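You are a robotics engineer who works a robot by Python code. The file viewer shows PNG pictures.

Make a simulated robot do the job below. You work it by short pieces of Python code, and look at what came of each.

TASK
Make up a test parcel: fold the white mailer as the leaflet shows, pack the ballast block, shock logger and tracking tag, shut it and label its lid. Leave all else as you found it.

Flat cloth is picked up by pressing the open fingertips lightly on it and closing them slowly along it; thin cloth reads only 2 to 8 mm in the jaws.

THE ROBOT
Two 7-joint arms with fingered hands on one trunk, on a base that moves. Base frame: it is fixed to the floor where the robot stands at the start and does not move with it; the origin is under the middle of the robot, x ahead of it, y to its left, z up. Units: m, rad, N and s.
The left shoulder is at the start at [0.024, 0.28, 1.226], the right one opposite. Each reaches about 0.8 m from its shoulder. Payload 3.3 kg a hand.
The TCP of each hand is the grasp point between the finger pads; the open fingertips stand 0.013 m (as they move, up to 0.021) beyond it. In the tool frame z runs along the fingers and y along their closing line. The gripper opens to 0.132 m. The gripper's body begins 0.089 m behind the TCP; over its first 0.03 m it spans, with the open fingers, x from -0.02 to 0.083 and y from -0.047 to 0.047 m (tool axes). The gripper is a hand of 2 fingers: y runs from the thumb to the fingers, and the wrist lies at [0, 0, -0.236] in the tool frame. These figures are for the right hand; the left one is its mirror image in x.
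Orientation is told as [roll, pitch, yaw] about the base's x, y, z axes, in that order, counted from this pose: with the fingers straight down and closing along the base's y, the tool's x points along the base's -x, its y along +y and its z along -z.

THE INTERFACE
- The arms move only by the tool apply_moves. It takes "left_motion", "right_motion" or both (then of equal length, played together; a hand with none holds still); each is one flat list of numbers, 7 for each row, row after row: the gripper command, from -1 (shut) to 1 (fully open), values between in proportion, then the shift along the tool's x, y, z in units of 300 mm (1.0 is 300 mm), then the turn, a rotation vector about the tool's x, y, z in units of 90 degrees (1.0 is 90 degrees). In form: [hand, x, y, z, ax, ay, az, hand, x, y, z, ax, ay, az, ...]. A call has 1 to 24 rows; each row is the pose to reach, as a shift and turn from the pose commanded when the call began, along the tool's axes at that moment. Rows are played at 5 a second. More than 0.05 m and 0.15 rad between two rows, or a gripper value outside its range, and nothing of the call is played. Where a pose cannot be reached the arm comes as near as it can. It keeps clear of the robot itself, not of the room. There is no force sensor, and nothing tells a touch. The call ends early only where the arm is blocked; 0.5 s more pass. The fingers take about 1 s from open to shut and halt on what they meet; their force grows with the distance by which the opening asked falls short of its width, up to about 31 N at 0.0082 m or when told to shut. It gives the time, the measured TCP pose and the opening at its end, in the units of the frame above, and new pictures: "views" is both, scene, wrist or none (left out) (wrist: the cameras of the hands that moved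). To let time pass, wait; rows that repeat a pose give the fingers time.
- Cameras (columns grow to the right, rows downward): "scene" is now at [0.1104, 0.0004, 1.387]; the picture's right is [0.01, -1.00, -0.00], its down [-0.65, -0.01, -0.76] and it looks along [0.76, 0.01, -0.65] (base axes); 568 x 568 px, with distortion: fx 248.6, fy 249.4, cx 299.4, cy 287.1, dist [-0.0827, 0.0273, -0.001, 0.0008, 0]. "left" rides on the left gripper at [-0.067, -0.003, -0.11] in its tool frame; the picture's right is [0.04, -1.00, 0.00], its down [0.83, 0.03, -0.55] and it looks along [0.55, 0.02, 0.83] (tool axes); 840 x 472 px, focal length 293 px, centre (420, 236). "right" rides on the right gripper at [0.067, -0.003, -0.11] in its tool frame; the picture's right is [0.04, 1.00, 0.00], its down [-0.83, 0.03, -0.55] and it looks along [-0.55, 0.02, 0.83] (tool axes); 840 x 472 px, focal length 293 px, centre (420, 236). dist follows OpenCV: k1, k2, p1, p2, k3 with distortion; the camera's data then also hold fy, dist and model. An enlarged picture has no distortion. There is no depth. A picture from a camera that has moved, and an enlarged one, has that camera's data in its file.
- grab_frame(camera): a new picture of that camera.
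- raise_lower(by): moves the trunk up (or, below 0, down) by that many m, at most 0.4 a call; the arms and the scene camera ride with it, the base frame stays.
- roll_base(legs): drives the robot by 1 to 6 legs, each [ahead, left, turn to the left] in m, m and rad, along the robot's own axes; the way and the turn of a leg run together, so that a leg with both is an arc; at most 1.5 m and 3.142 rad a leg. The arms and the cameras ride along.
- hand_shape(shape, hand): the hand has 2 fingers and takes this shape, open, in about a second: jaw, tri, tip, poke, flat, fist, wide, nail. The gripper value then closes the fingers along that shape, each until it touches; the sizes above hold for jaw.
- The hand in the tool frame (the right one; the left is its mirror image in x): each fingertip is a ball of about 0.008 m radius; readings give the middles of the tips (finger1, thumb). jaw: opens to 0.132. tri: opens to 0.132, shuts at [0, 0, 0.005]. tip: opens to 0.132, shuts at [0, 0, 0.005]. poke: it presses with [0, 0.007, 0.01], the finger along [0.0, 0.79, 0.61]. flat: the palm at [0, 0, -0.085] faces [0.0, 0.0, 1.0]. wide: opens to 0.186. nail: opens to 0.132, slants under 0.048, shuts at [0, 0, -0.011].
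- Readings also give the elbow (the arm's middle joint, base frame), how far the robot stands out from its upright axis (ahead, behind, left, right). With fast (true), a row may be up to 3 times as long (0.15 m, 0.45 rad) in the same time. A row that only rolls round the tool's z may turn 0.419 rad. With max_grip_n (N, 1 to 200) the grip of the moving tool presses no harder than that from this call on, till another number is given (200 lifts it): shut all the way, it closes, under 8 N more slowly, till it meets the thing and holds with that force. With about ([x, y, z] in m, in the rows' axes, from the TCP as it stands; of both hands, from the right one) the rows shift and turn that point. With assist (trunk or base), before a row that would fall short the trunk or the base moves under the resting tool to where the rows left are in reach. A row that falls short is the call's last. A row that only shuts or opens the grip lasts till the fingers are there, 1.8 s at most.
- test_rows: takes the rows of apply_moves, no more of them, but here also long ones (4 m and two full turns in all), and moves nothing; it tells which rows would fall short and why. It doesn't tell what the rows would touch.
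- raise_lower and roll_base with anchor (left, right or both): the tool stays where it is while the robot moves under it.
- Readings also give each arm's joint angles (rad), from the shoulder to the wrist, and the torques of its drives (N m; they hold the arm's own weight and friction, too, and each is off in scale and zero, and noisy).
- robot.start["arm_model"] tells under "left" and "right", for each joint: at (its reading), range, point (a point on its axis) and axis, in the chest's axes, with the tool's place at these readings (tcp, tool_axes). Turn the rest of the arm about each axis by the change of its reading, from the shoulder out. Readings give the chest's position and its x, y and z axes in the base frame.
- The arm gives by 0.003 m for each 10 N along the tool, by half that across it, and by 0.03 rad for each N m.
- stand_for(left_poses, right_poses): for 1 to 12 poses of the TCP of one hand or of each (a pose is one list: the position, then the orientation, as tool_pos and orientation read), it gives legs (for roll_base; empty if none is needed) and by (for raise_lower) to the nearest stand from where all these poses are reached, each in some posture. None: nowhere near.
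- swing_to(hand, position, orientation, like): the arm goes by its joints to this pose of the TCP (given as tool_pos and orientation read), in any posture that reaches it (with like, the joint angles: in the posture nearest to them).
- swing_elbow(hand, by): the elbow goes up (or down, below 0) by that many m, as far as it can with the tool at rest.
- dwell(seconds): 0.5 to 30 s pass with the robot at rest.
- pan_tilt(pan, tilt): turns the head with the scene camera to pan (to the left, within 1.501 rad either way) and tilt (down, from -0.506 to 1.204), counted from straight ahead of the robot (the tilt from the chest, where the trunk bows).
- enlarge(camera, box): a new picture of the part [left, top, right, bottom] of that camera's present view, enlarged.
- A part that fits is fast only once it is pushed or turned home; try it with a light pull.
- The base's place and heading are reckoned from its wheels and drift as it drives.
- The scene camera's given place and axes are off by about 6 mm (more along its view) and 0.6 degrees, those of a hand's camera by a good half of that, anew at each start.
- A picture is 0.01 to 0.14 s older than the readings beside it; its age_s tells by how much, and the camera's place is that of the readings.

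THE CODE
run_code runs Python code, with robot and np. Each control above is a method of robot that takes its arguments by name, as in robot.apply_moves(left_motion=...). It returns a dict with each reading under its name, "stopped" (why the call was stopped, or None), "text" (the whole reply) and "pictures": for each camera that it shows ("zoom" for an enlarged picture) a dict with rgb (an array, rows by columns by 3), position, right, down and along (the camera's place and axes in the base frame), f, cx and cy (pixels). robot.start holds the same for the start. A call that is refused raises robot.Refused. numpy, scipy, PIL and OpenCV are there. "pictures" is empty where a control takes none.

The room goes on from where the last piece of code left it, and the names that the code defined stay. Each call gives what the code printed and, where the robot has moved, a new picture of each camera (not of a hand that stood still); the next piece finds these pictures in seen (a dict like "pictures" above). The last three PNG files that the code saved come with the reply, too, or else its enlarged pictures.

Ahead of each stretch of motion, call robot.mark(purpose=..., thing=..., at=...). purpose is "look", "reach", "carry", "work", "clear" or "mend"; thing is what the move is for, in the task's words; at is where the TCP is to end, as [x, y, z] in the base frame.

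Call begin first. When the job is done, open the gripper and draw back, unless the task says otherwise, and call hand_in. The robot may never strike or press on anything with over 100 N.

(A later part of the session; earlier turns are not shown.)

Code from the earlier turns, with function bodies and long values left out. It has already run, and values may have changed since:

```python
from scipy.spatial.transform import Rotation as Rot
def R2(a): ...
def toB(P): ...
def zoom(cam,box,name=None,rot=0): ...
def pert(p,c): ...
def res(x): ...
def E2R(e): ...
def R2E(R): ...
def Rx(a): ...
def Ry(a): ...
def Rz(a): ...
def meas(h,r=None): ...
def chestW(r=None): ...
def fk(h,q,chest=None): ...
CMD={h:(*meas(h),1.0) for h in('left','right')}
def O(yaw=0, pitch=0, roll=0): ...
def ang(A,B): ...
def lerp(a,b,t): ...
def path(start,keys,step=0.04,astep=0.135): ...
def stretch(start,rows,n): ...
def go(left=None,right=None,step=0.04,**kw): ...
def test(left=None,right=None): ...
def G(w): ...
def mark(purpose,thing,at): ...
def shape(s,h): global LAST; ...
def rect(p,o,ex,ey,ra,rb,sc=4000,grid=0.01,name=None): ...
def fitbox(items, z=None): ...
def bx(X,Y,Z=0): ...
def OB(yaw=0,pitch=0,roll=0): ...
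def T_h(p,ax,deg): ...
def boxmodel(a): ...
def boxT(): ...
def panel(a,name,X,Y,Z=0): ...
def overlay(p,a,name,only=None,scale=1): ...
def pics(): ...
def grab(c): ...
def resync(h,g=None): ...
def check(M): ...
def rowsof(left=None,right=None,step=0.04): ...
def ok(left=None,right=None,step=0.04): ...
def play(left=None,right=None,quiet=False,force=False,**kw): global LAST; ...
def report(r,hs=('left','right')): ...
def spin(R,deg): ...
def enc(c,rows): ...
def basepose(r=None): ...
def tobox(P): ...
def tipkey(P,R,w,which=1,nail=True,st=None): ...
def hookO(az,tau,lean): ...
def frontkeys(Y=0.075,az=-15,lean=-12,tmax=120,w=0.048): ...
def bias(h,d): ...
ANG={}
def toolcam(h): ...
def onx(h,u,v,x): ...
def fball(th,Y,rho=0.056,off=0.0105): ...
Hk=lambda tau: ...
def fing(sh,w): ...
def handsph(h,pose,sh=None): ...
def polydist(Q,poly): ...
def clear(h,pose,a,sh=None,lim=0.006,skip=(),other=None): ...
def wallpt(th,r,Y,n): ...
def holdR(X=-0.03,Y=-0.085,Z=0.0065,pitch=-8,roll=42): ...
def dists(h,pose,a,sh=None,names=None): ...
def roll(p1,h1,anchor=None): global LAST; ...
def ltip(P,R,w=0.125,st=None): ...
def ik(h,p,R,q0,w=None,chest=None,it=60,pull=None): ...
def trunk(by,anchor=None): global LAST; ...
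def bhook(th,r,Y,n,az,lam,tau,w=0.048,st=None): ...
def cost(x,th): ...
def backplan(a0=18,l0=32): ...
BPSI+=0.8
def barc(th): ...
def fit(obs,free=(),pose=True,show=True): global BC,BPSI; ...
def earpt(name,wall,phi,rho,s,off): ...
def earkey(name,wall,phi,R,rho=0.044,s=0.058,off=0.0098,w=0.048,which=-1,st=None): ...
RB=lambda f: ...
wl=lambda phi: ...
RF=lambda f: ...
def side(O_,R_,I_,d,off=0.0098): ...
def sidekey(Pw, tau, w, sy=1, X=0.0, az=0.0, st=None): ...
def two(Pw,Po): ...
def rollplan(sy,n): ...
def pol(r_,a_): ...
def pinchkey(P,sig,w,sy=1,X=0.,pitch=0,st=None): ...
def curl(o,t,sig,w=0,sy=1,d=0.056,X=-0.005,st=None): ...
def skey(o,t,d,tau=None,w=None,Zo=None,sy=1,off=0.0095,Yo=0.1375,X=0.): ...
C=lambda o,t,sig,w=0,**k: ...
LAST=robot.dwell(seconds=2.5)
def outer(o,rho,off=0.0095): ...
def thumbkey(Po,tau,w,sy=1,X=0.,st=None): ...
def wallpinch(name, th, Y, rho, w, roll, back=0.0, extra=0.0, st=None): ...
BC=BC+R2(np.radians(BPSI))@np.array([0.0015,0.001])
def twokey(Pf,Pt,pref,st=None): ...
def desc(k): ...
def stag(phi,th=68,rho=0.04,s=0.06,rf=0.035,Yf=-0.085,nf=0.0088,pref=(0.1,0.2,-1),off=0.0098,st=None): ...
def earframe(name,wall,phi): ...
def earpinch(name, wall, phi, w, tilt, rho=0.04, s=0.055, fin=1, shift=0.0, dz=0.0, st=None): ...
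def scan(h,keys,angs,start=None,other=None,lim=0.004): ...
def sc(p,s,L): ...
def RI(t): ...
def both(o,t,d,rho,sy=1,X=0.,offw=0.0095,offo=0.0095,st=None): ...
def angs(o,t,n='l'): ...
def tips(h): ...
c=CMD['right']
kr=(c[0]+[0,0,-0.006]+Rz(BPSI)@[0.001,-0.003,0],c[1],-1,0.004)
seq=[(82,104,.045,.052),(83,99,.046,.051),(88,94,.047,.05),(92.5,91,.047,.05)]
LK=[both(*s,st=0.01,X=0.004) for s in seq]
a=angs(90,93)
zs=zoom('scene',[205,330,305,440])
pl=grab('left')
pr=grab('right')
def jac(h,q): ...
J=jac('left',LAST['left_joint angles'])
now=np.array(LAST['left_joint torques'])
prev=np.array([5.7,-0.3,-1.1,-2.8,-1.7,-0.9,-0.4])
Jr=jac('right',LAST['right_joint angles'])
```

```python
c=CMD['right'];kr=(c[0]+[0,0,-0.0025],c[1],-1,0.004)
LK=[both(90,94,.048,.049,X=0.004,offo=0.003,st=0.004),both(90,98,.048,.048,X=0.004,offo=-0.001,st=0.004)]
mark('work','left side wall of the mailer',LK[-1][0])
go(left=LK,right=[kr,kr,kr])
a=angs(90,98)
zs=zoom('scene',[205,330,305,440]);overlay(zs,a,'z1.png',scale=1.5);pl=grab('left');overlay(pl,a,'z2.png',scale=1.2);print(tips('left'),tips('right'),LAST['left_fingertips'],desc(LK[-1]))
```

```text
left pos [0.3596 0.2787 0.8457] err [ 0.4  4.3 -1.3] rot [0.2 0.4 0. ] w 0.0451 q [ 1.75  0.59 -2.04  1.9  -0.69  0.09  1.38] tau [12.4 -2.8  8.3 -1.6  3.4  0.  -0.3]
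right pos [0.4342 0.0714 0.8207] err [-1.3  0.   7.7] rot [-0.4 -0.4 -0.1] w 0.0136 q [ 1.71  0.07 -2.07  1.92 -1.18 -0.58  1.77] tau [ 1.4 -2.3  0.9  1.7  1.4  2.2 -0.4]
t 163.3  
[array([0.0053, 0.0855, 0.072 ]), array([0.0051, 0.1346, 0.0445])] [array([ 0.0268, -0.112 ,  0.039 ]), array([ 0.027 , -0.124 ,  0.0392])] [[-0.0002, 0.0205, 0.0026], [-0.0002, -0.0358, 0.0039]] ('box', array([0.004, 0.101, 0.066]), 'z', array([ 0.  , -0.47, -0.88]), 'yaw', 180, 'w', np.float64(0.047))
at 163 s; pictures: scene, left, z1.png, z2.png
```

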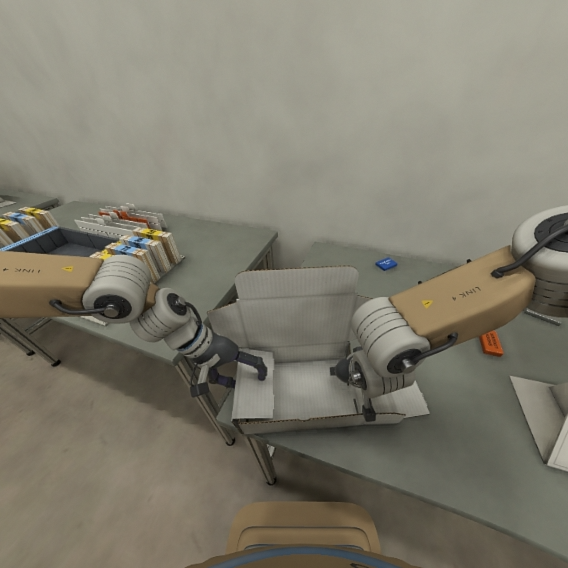

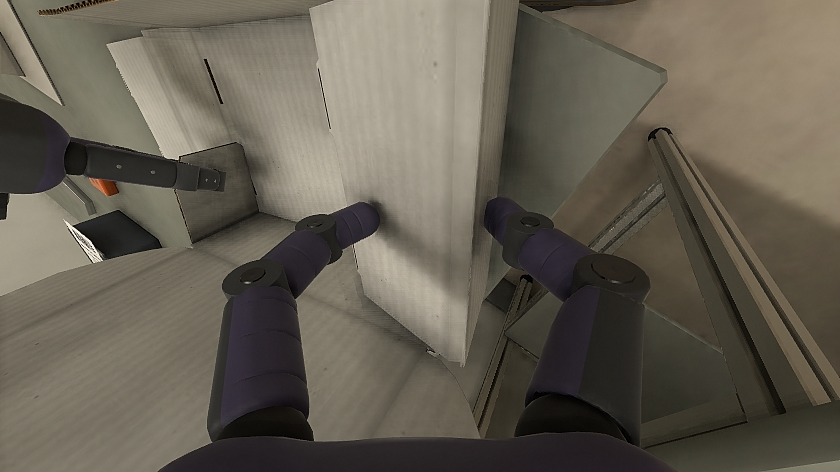

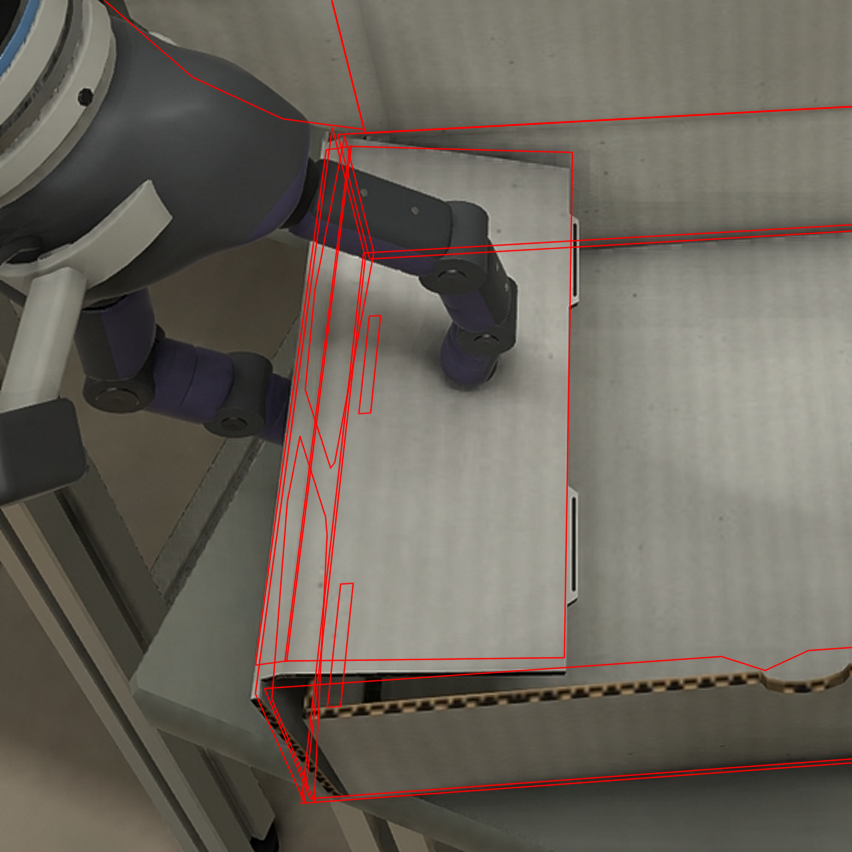

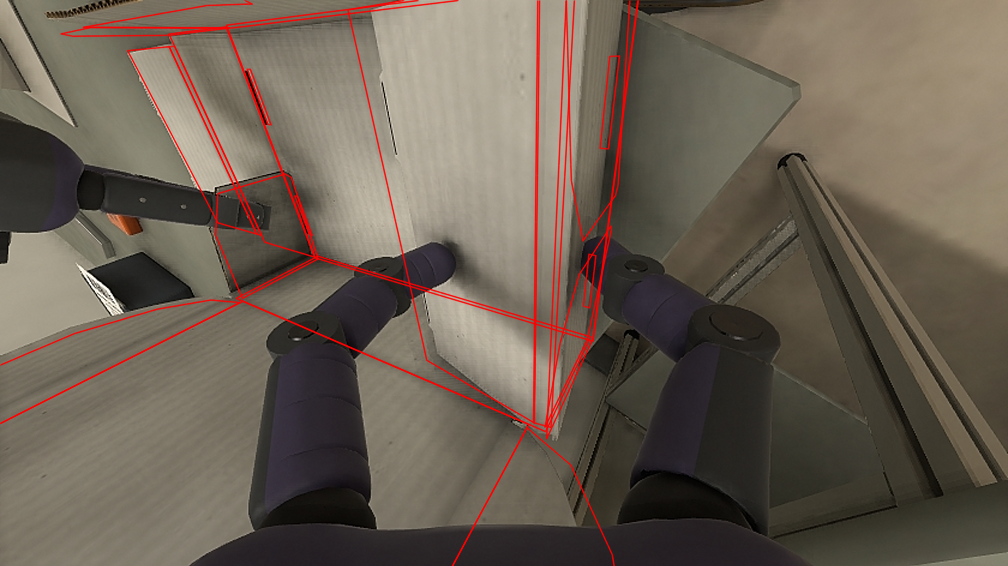

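```python
z1=zoom('left',[390,320,530,399],'z1.png');z2=zoom('right',[750,270,840,370],'z2.png');z3=zoom('scene',[222,325,272,375],'z3.png')
```

```text
at 163 s; pictures: z1.png, z2.png, z3.png
```

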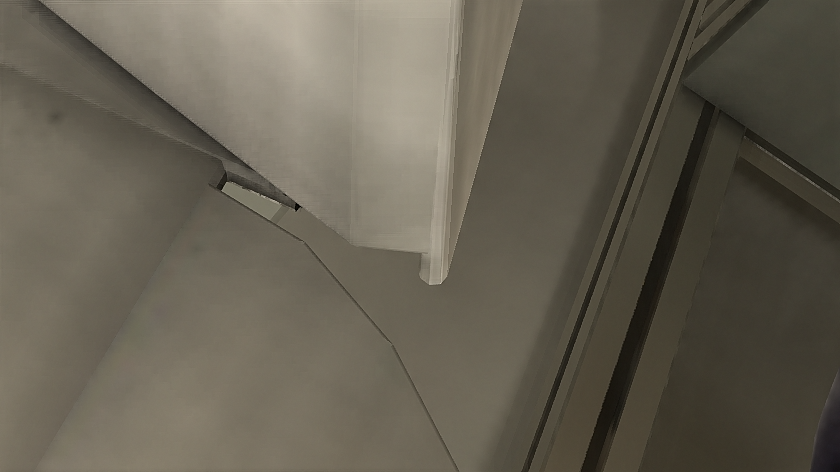

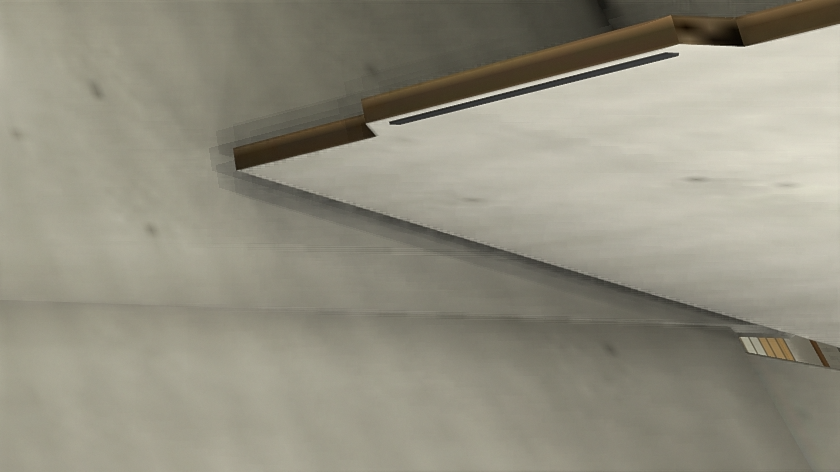

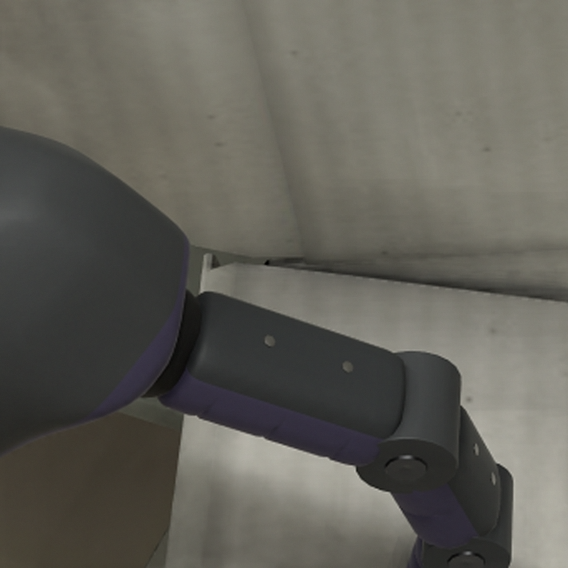

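```python
ANG.update(Ol=80,Rl=88,Il=26,F=86,eBr=100)
BC=BC+R2(np.radians(BPSI))@np.array([0,-0.007])
zs=zoom('scene',[205,290,435,450]);overlay(zs,ANG,'z1.png',scale=2);pr=grab('right');overlay(pr,ANG,'z2.png',scale=1.5);overlay(pl,ANG,'z3.png',scale=1.5)
```

```text
at 163 s; pictures: z1.png, z2.png, z3.png
```

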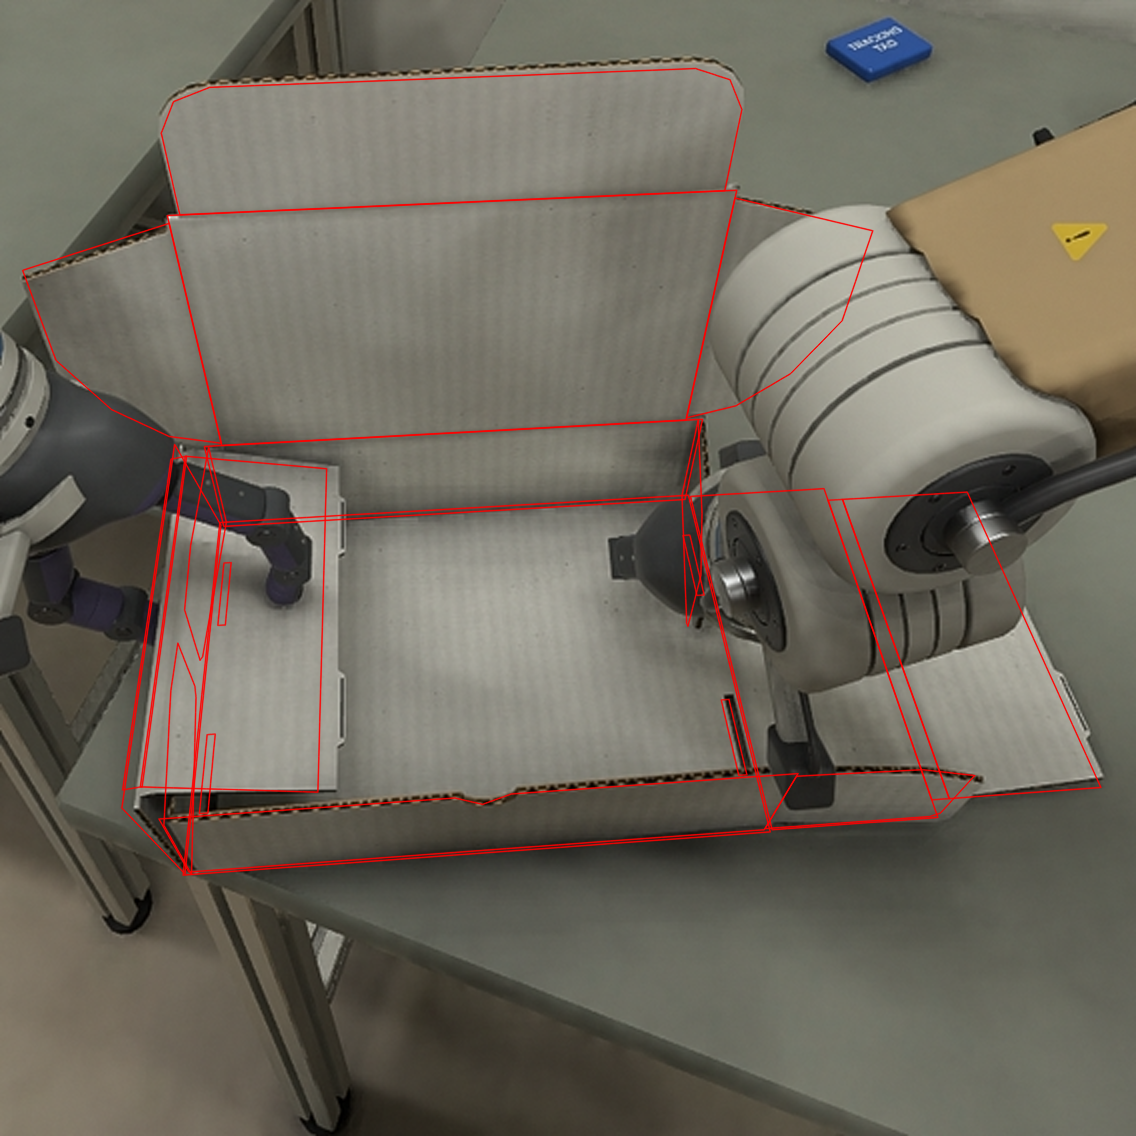

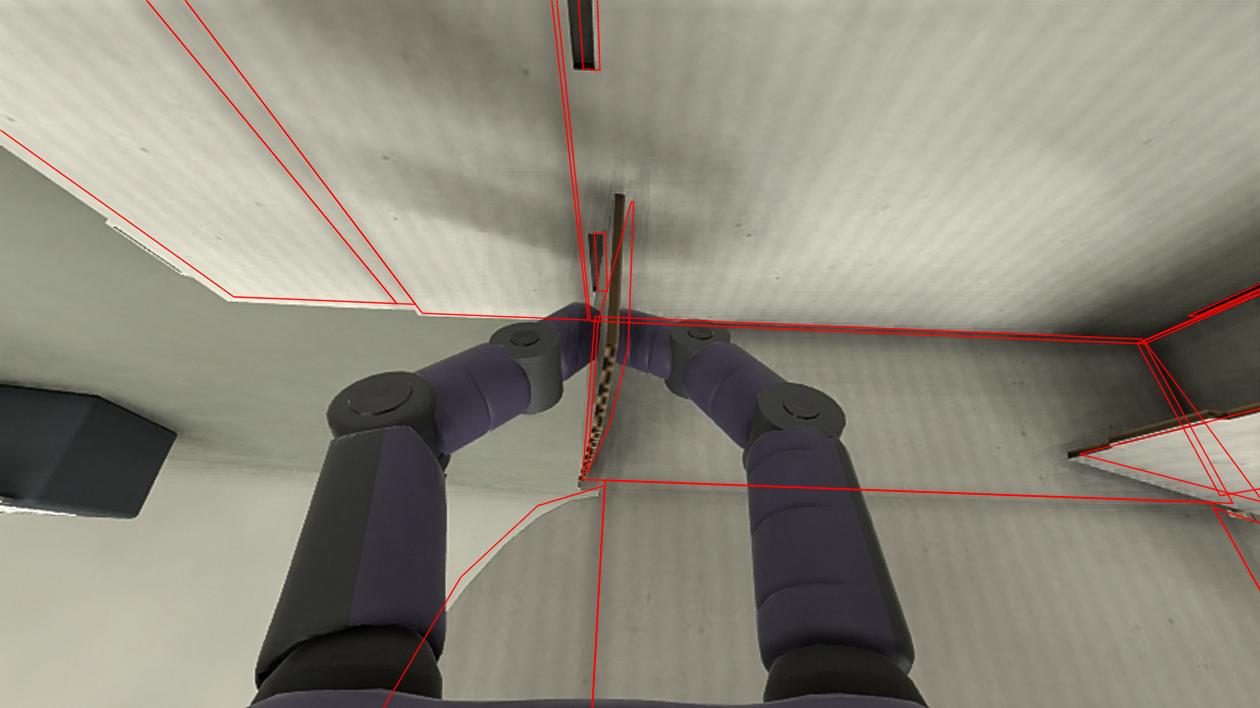

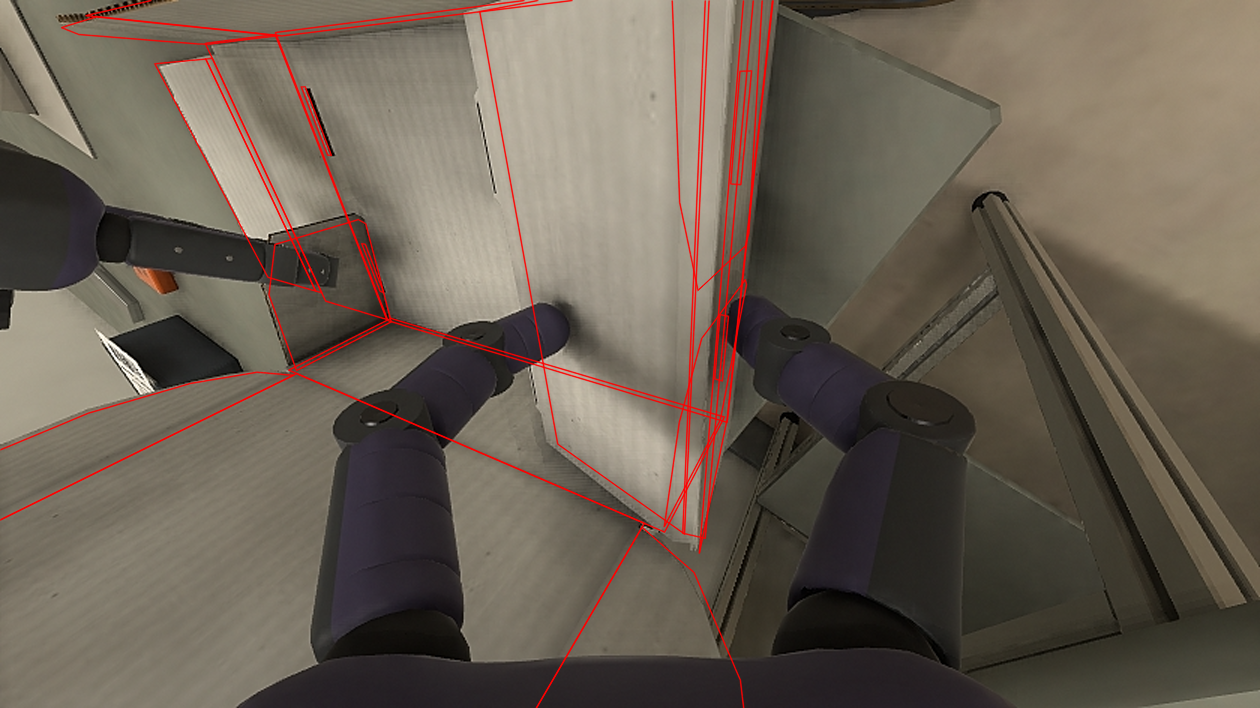

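```python
BC=BC+R2(np.radians(BPSI))@np.array([0.0005,-0.0015])
def about(pose,P,axis,deg,g=None,st=None):
    Q=Rot.from_rotvec(np.array(axis,float)*np.radians(deg)).as_matrix();k=(P+Q@(pose[0]-P),Q@pose[1],pose[2] if g is None else g)
    return k if st is None else k+(st,)
YB=Rz(BPSI)@np.array([0,1.,0]);XB=Rz(BPSI)@np.array([1.,0,0])
m=meas('right');kr=about((m[0],CMD['right'][1],-1),bx(0.0845,0,-0.0015),YB,5.0,st=0.006)
print(desc(CMD['right']),desc(kr))
LK=[both(81,103,.047,.05,X=0.004,st=0.01),both(86,98,.047,.05,X=0.004,st=0.005),both(90,94,.0475,.05,X=0.004,offo=0.007,st=0.005)]
for k in LK: print(desc(k))
mark('mend','left side wall of the mailer',LK[-1][0])
cr=CMD['right']
L=[LK[0]]*4+[LK[1],LK[2]];Rr=[cr,lerp(cr,kr[:3],0.4),kr[:3],kr[:3],kr[:3],kr[:3]]
play([k[:3] for k in L],Rr)
ANG.update(B=86,eBr=97);a=angs(90,94)
zs=zoom('scene',[205,330,305,440]);overlay(zs,a,'z1.png',scale=1.5);z1=zoom('left',[390,320,530,399],'z2.png');print(tips('left'),tips('right'),LAST['left_fingertips'])
```

```text
('box', array([ 0.028, -0.106,  0.032]), 'z', array([ 0.5 , -0.  , -0.87]), 'yaw', 0, 'w', 0.0) ('box', array([ 0.03 , -0.106,  0.045]), 'z', array([ 0.42, -0.  , -0.91]), 'yaw', 0, 'w', 0.0)
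('box', array([0.004, 0.116, 0.068]), 'z', array([-0.  , -0.48, -0.88]), 'yaw', 180, 'w', np.float64(0.053))
('box', array([0.004, 0.111, 0.069]), 'z', array([ 0.  , -0.46, -0.89]), 'yaw', 180, 'w', np.float64(0.055))
('box', array([0.004, 0.105, 0.069]), 'z', array([ 0.  , -0.45, -0.89]), 'yaw', 180, 'w', np.float64(0.054))
left pos [0.3625 0.2714 0.8486] err [ 1.8  0.9 -1.4] rot [-0.3  0.3  0. ] w 0.056 q [ 1.76  0.56 -2.03  1.9  -0.71  0.09  1.4 ] tau [12.8 -0.7  6.5 -1.6  1.7 -0.  -0.3]
right pos [0.4367 0.071  0.8233] err [-1.2 -1.3 -2.3] rot [-0.5 -0.2  0.3] w 0.0127 q [ 1.73  0.09 -2.03  1.87 -1.16 -0.44  1.68] tau [11.3 -1.   5.5 -0.1  0.8 -0.2 -0.4]
t 165.0  
[array([0.0056, 0.0725, 0.079 ]), array([0.0054, 0.1364, 0.0467])] [array([ 0.0285, -0.1044,  0.0416]), array([ 0.029 , -0.1178,  0.0413])] [[-0.0004, 0.0347, 0.0049], [-0.0004, -0.037, 0.0046]]
at 165 s; pictures: scene, right, left, z1.png, z2.png
```

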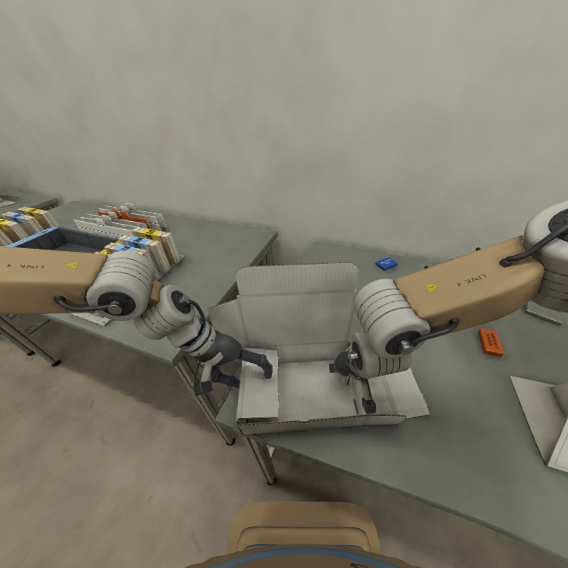

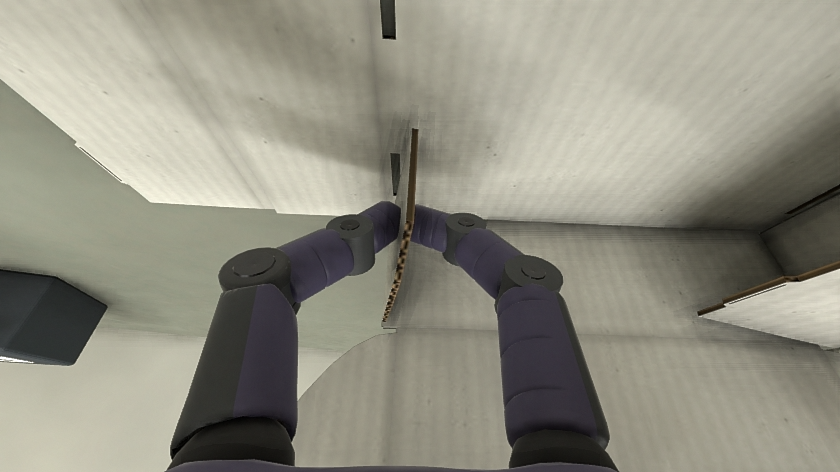

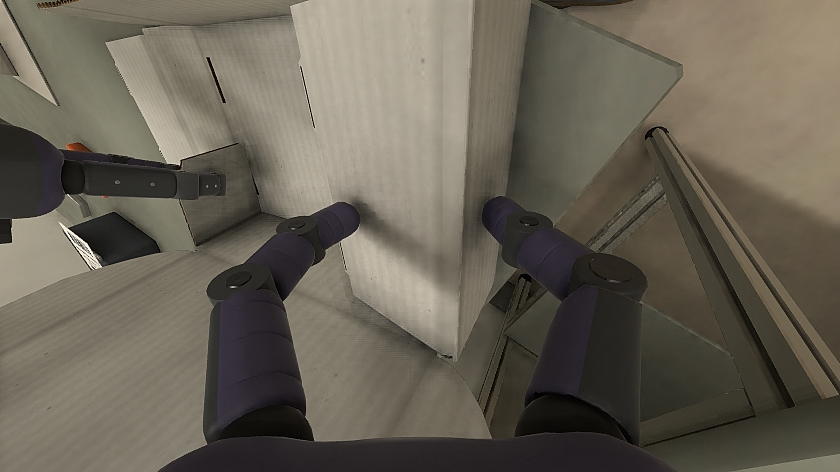

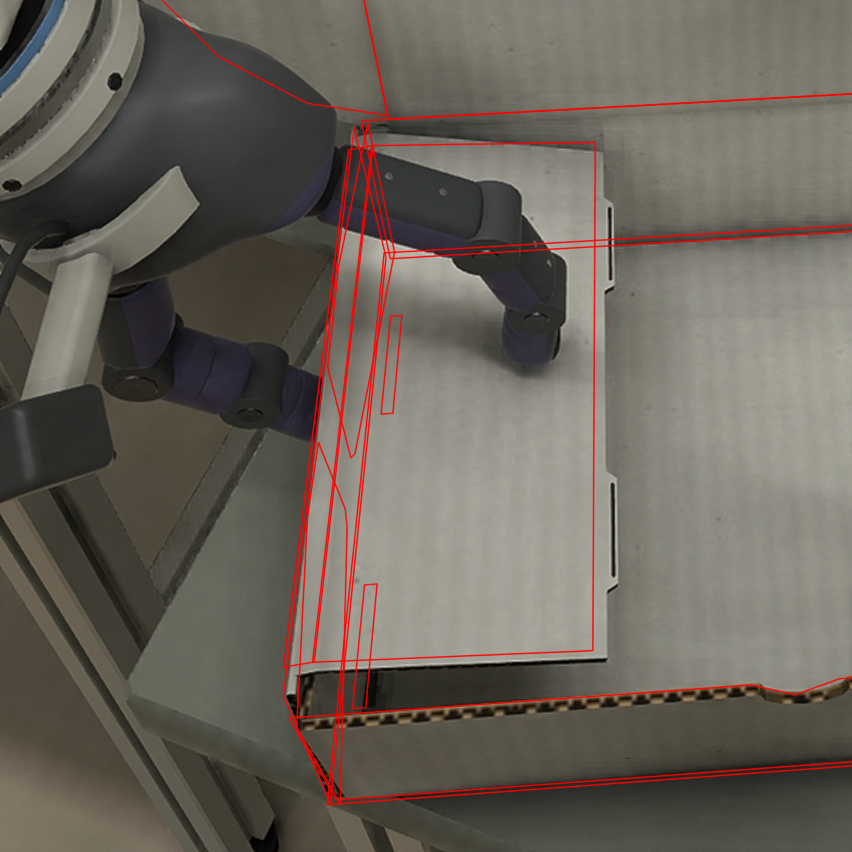

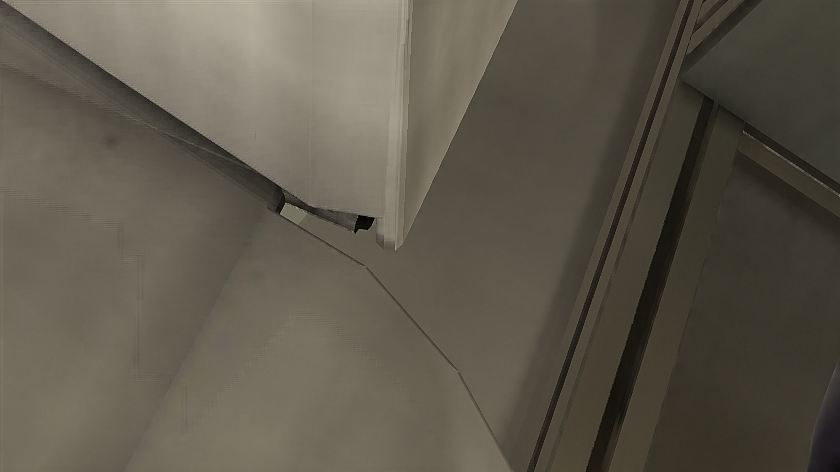

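```python
BC=BC+R2(np.radians(BPSI))@np.array([0,-0.001])
seq=[(90,105,.047,.048),(90,120,.047,.046),(90,135,.047,.043),(90,150,.047,.039),(90,163,.047,.034)]
LK=[both(*s,X=0.002,offo=0.008,st=0.007) for s in seq]
mark('work','left inner wall of the mailer',LK[-1][0])
go(left=LK,max_grip_n=15)
a=angs(90,163)
zs=zoom('scene',[205,330,305,440]);overlay(zs,a,'z1.png',scale=1.5);z1=zoom('right',[660,150,840,370],'z2.png');print(tips('left'),LAST['left_fingertips'],desc(LK[-1]))
```

```text
left pos [0.3571 0.278  0.822 ] err [ 0.6 -1.1  4.6] rot [ 0.2  0.  -0.1] w 0.0257 q [ 1.81  0.05 -2.09  1.62 -1.11  0.18  1.62] tau [10.2  0.1  3.5 -2.7  1.4 -0.5 -0.4]
right pos [0.4369 0.0712 0.8244] err [-1.  -1.1 -1.2] rot [-0.6  0.3 -0.1] w 0.0125 q [ 1.73  0.1  -2.03  1.86 -1.16 -0.43  1.66] tau [10.8 -1.   5.3  0.5  0.8 -0.  -0.4]
t 167.4  
[array([0.0026, 0.1004, 0.0375]), array([0.0033, 0.1339, 0.0387])] [[0.0003, 0.0141, 0.0027], [0.001, -0.0194, 0.0034]] ('box', array([0.002, 0.116, 0.036]), 'z', array([ 0.  ,  0.05, -1.  ]), 'yaw', 180, 'w', np.float64(0.022))
at 167 s; pictures: scene, left, z1.png, z2.png
```

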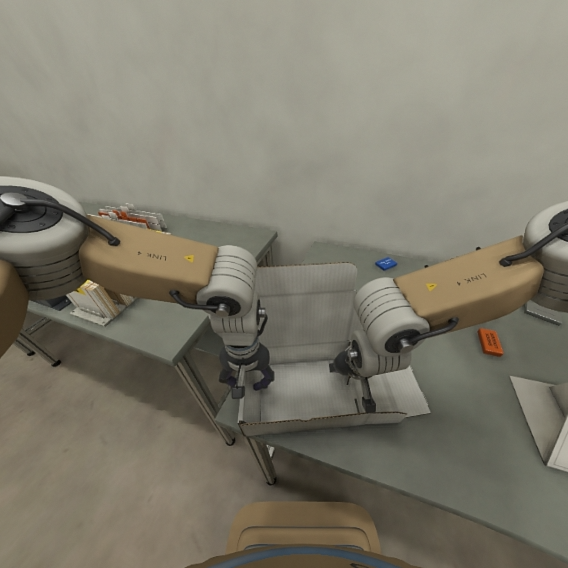

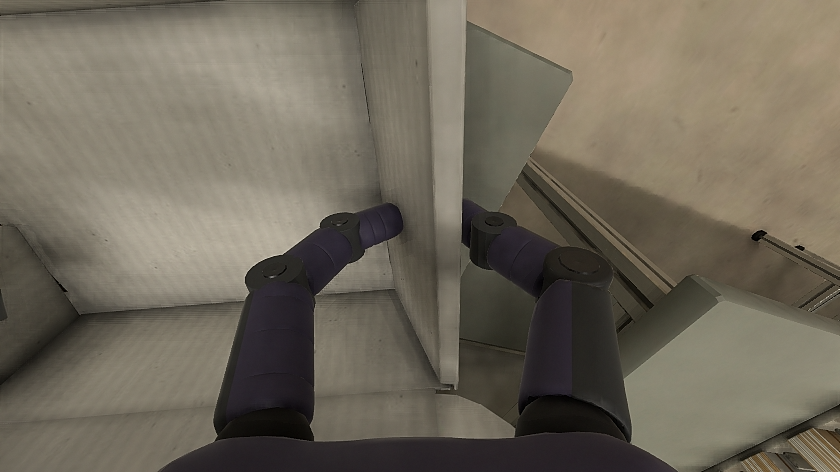

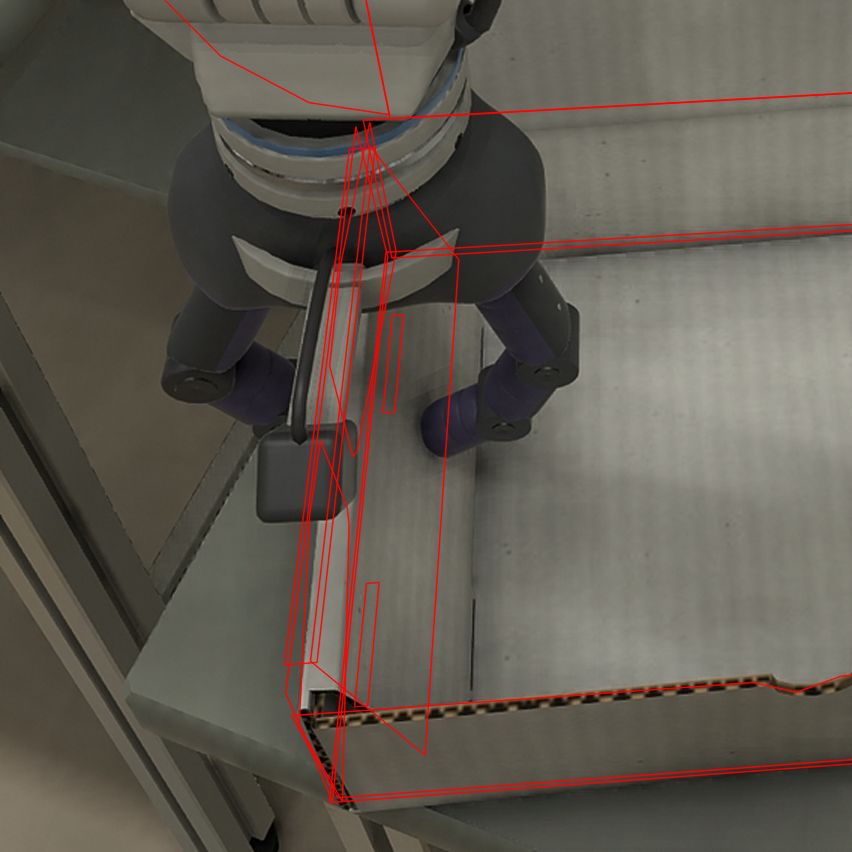

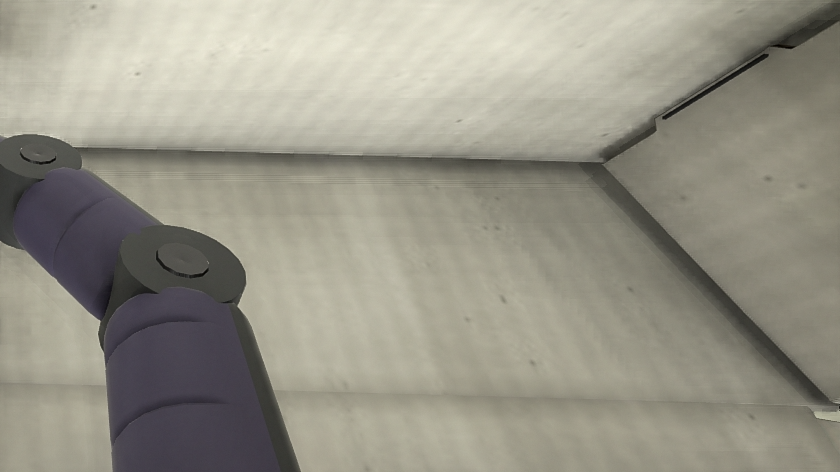

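```python
BC=BC+R2(np.radians(BPSI))@np.array([-0.001,-0.003])
k1=(bx(0.002,0.1215,0.037),OB(180,0,0),G(0.012),0.004);k2=(bx(0.002,0.1235,0.036),OB(180,0,0),-1)
mark('work','left inner wall of the mailer',k2[0])
r=go(left=[k1,k2,k2,k2],max_grip_n=200)
a=angs(90,180)
zs=zoom('scene',[205,330,305,440]);overlay(zs,a,'z1.png',scale=1.5);z1=zoom('right',[700,150,840,370],'z2.png');print(tips('left'),LAST['left_fingertips']);print(r['text'])
```

```text
left pos [0.3567 0.2815 0.8216] err [ 2.4 -2.2  4.6] rot [-0.5 -0.  -0.1] w 0.0249 q [ 1.81  0.13 -2.08  1.68 -1.06  0.15  1.61] tau [ 9.2  1.6  1.4 -1.8 -0.3 -0.1 -0.4]
right pos [0.437  0.0707 0.8245] err [-0.9 -1.6 -1.1] rot [-0.5  0.3 -0.1] w 0.0125 q [ 1.73  0.1  -2.03  1.86 -1.16 -0.43  1.66] tau [10.8 -0.9  5.   0.2  0.6 -0.2 -0.4]
t 168.7  
[array([0.0037, 0.1058, 0.0372]), array([0.0043, 0.1376, 0.0388])] [[0.0, 0.0149, 0.0035], [0.0005, -0.0169, 0.0017]]
time: 168.7
left_tool_pos: [1.519, 0.7103, 0.8216]
left_orientation: [0.008, -0.002, 2.279]
left_width: 0.0249
left_shape: jaw
left_fingertips: [[0.0, 0.0149, 0.0035], [0.0005, -0.0169, 0.0017]]
left_joint angles: [1.806, 0.131, -2.08, 1.679, -1.063, 0.148, 1.611]
left_joint torques: [9.16, 1.63, 1.41, -1.75, -0.32, -0.06, -0.41]
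left_elbow: [1.6248, 0.8602, 1.2189]
right_tool_pos: [1.366, 0.5446, 0.8245]
right_orientation: [-0.009, -0.429, -0.864]
right_width: 0.0125
right_shape: jaw
right_fingertips: [[0.0003, 0.0025, 0.0006], [0.0001, -0.0109, 0.0012]]
right_joint angles: [1.733, 0.096, -2.026, 1.855, -1.159, -0.426, 1.665]
right_joint torques: [10.84, -0.91, 4.99, 0.15, 0.58, -0.19, -0.36]
right_elbow: [1.1573, 0.524, 1.1989]
left joints allow a turn about the tool's z of: [4.712, -1.396]
trunk travel left (down, up): [-0.453, 0.308]
robot x, y, heading: [1.1986, 0.9425, -0.941]
stands out: [0.435, 0.31, 0.355, 0.35]
chest position: [1.2046, 0.935, 1.1755]
chest axes: [[0.5904, -0.8064, -0.035], [0.8069, 0.5907, 0.0006], [0.0202, -0.0285, 0.9994]]
head pan, tilt: [0.01, 0.707]
at 169 s; pictures: scene, left, z1.png, z2.png
```

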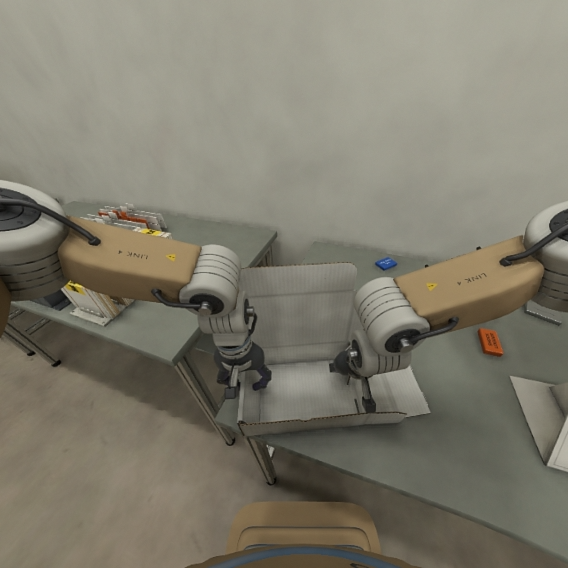

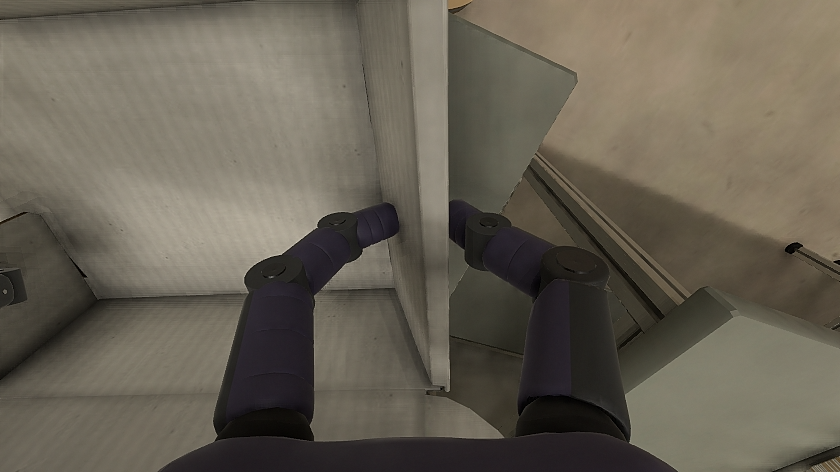

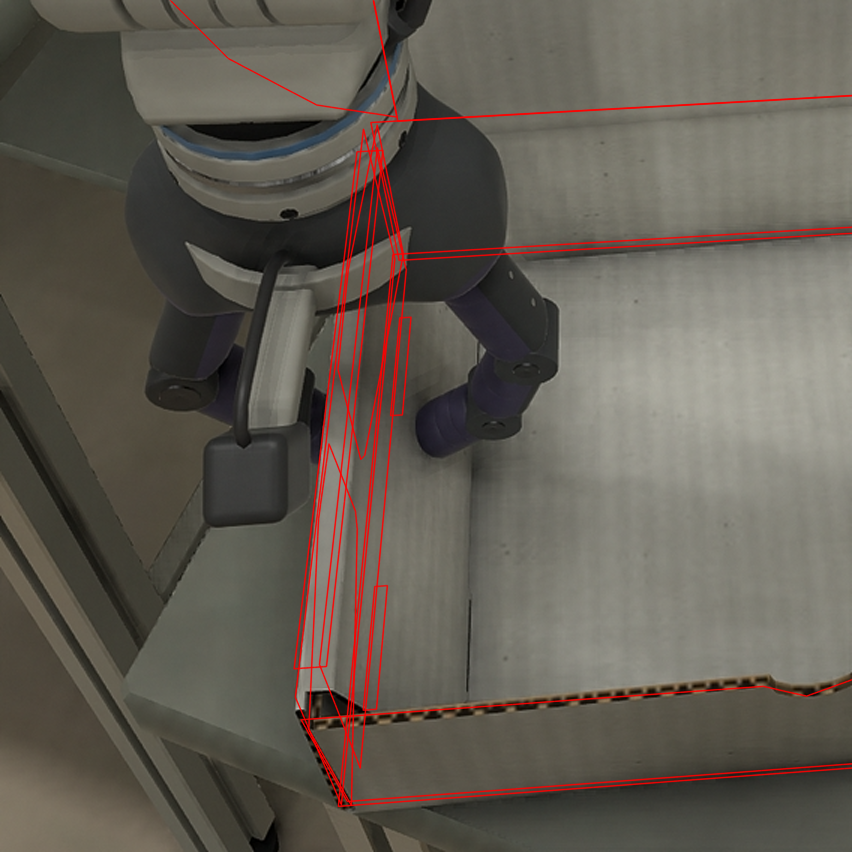

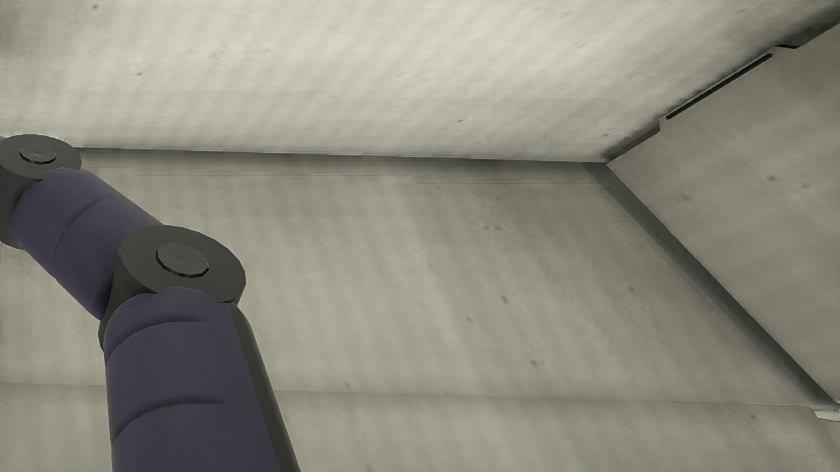

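```python
z1=zoom('scene',[230,402,262,434],'z1.png');z2=zoom('left',[370,325,510,404],'z2.png');z3=zoom('right',[760,165,840,250],'z3.png')
```

```text
at 169 s; pictures: z1.png, z2.png, z3.png
```

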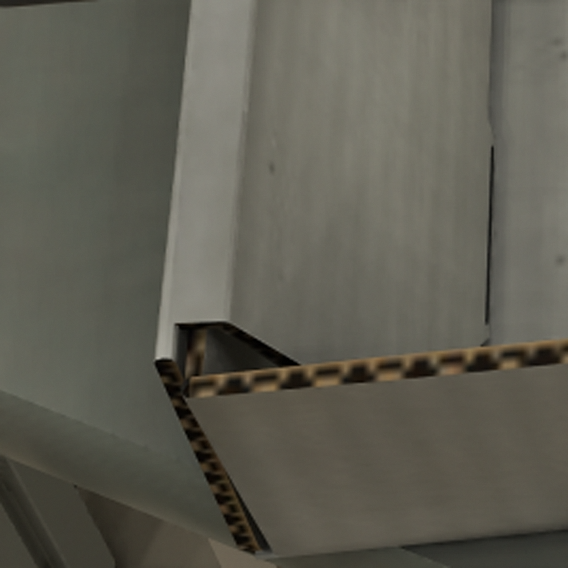

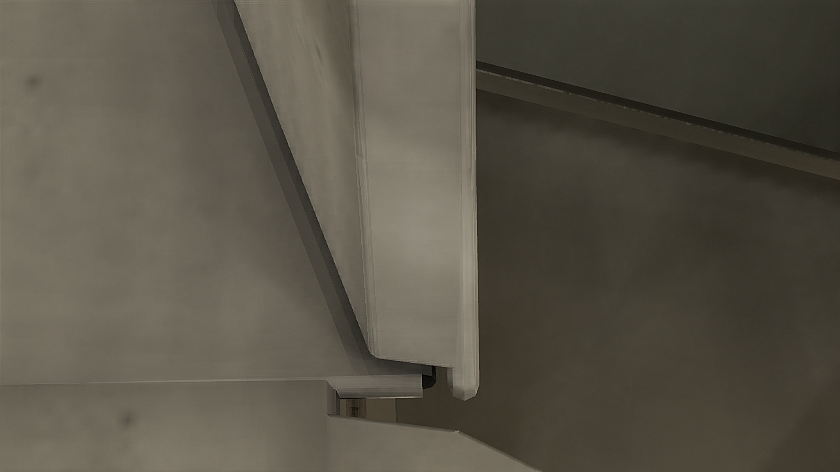

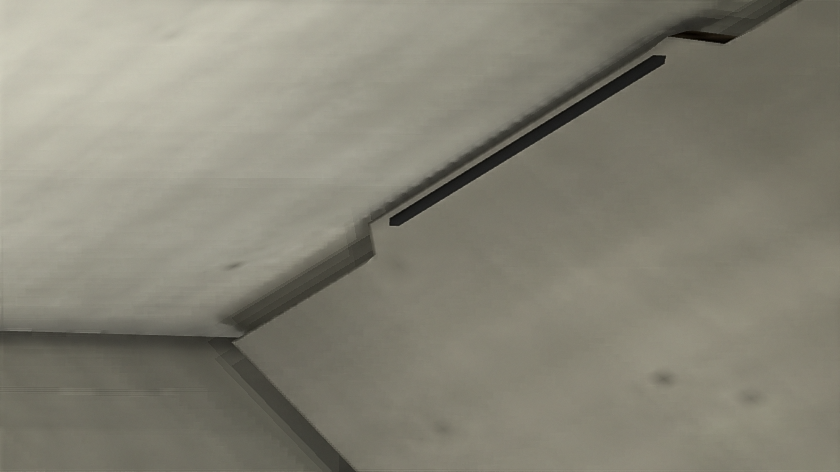

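```python
k1=(bx(0.003,0.1225,0.0425),OB(180,0,-8),-1,0.004);k2=(bx(0.003,0.1245,0.044),OB(180,0,-18),-1,0.004)
print(clear('left',k2,angs(90,180),other=CMD['right']))
mark('work','left inner wall of the mailer',k2[0])
r=go(left=[k1,k2,k2])
a=angs(90,180)
zs=zoom('scene',[205,330,305,440]);overlay(zs,a,'z1.png',scale=1.5);z1=zoom('right',[720,165,840,290],'z2.png');print(tips('left'),LAST['left_fingertips'])
```

```text
{'eFl': 'ttip+5i', 'eBl': 'ttip-1i', 'Ol': 'ttip-7o', 'Rl': 'fm+2i', 'Il': 'ftip-7o'}
left pos [0.3562 0.2845 0.8252] err [ 1.1 -0.4  0.2] rot [0.2 0.  0. ] w 0.0217 q [ 1.76  0.45 -2.06  1.86 -0.82  0.06  1.47] tau [13.4  0.4  6.6 -1.8  1.8  0.  -0.4]
right pos [0.4366 0.0704 0.8236] err [-1.3 -1.9 -2. ] rot [-0.6  0.3 -0.1] w 0.0125 q [ 1.74  0.1  -2.02  1.86 -1.16 -0.42  1.67] tau [10.4 -1.7  5.  -0.   0.7 -0.1 -0.4]
t 169.9  
[array([0.0038, 0.1071, 0.0452]), array([0.0036, 0.1367, 0.039 ])] [[-0.0002, 0.0162, 0.0042], [-0.0004, -0.0138, 0.001]]
at 170 s; pictures: scene, left, z1.png, z2.png
```

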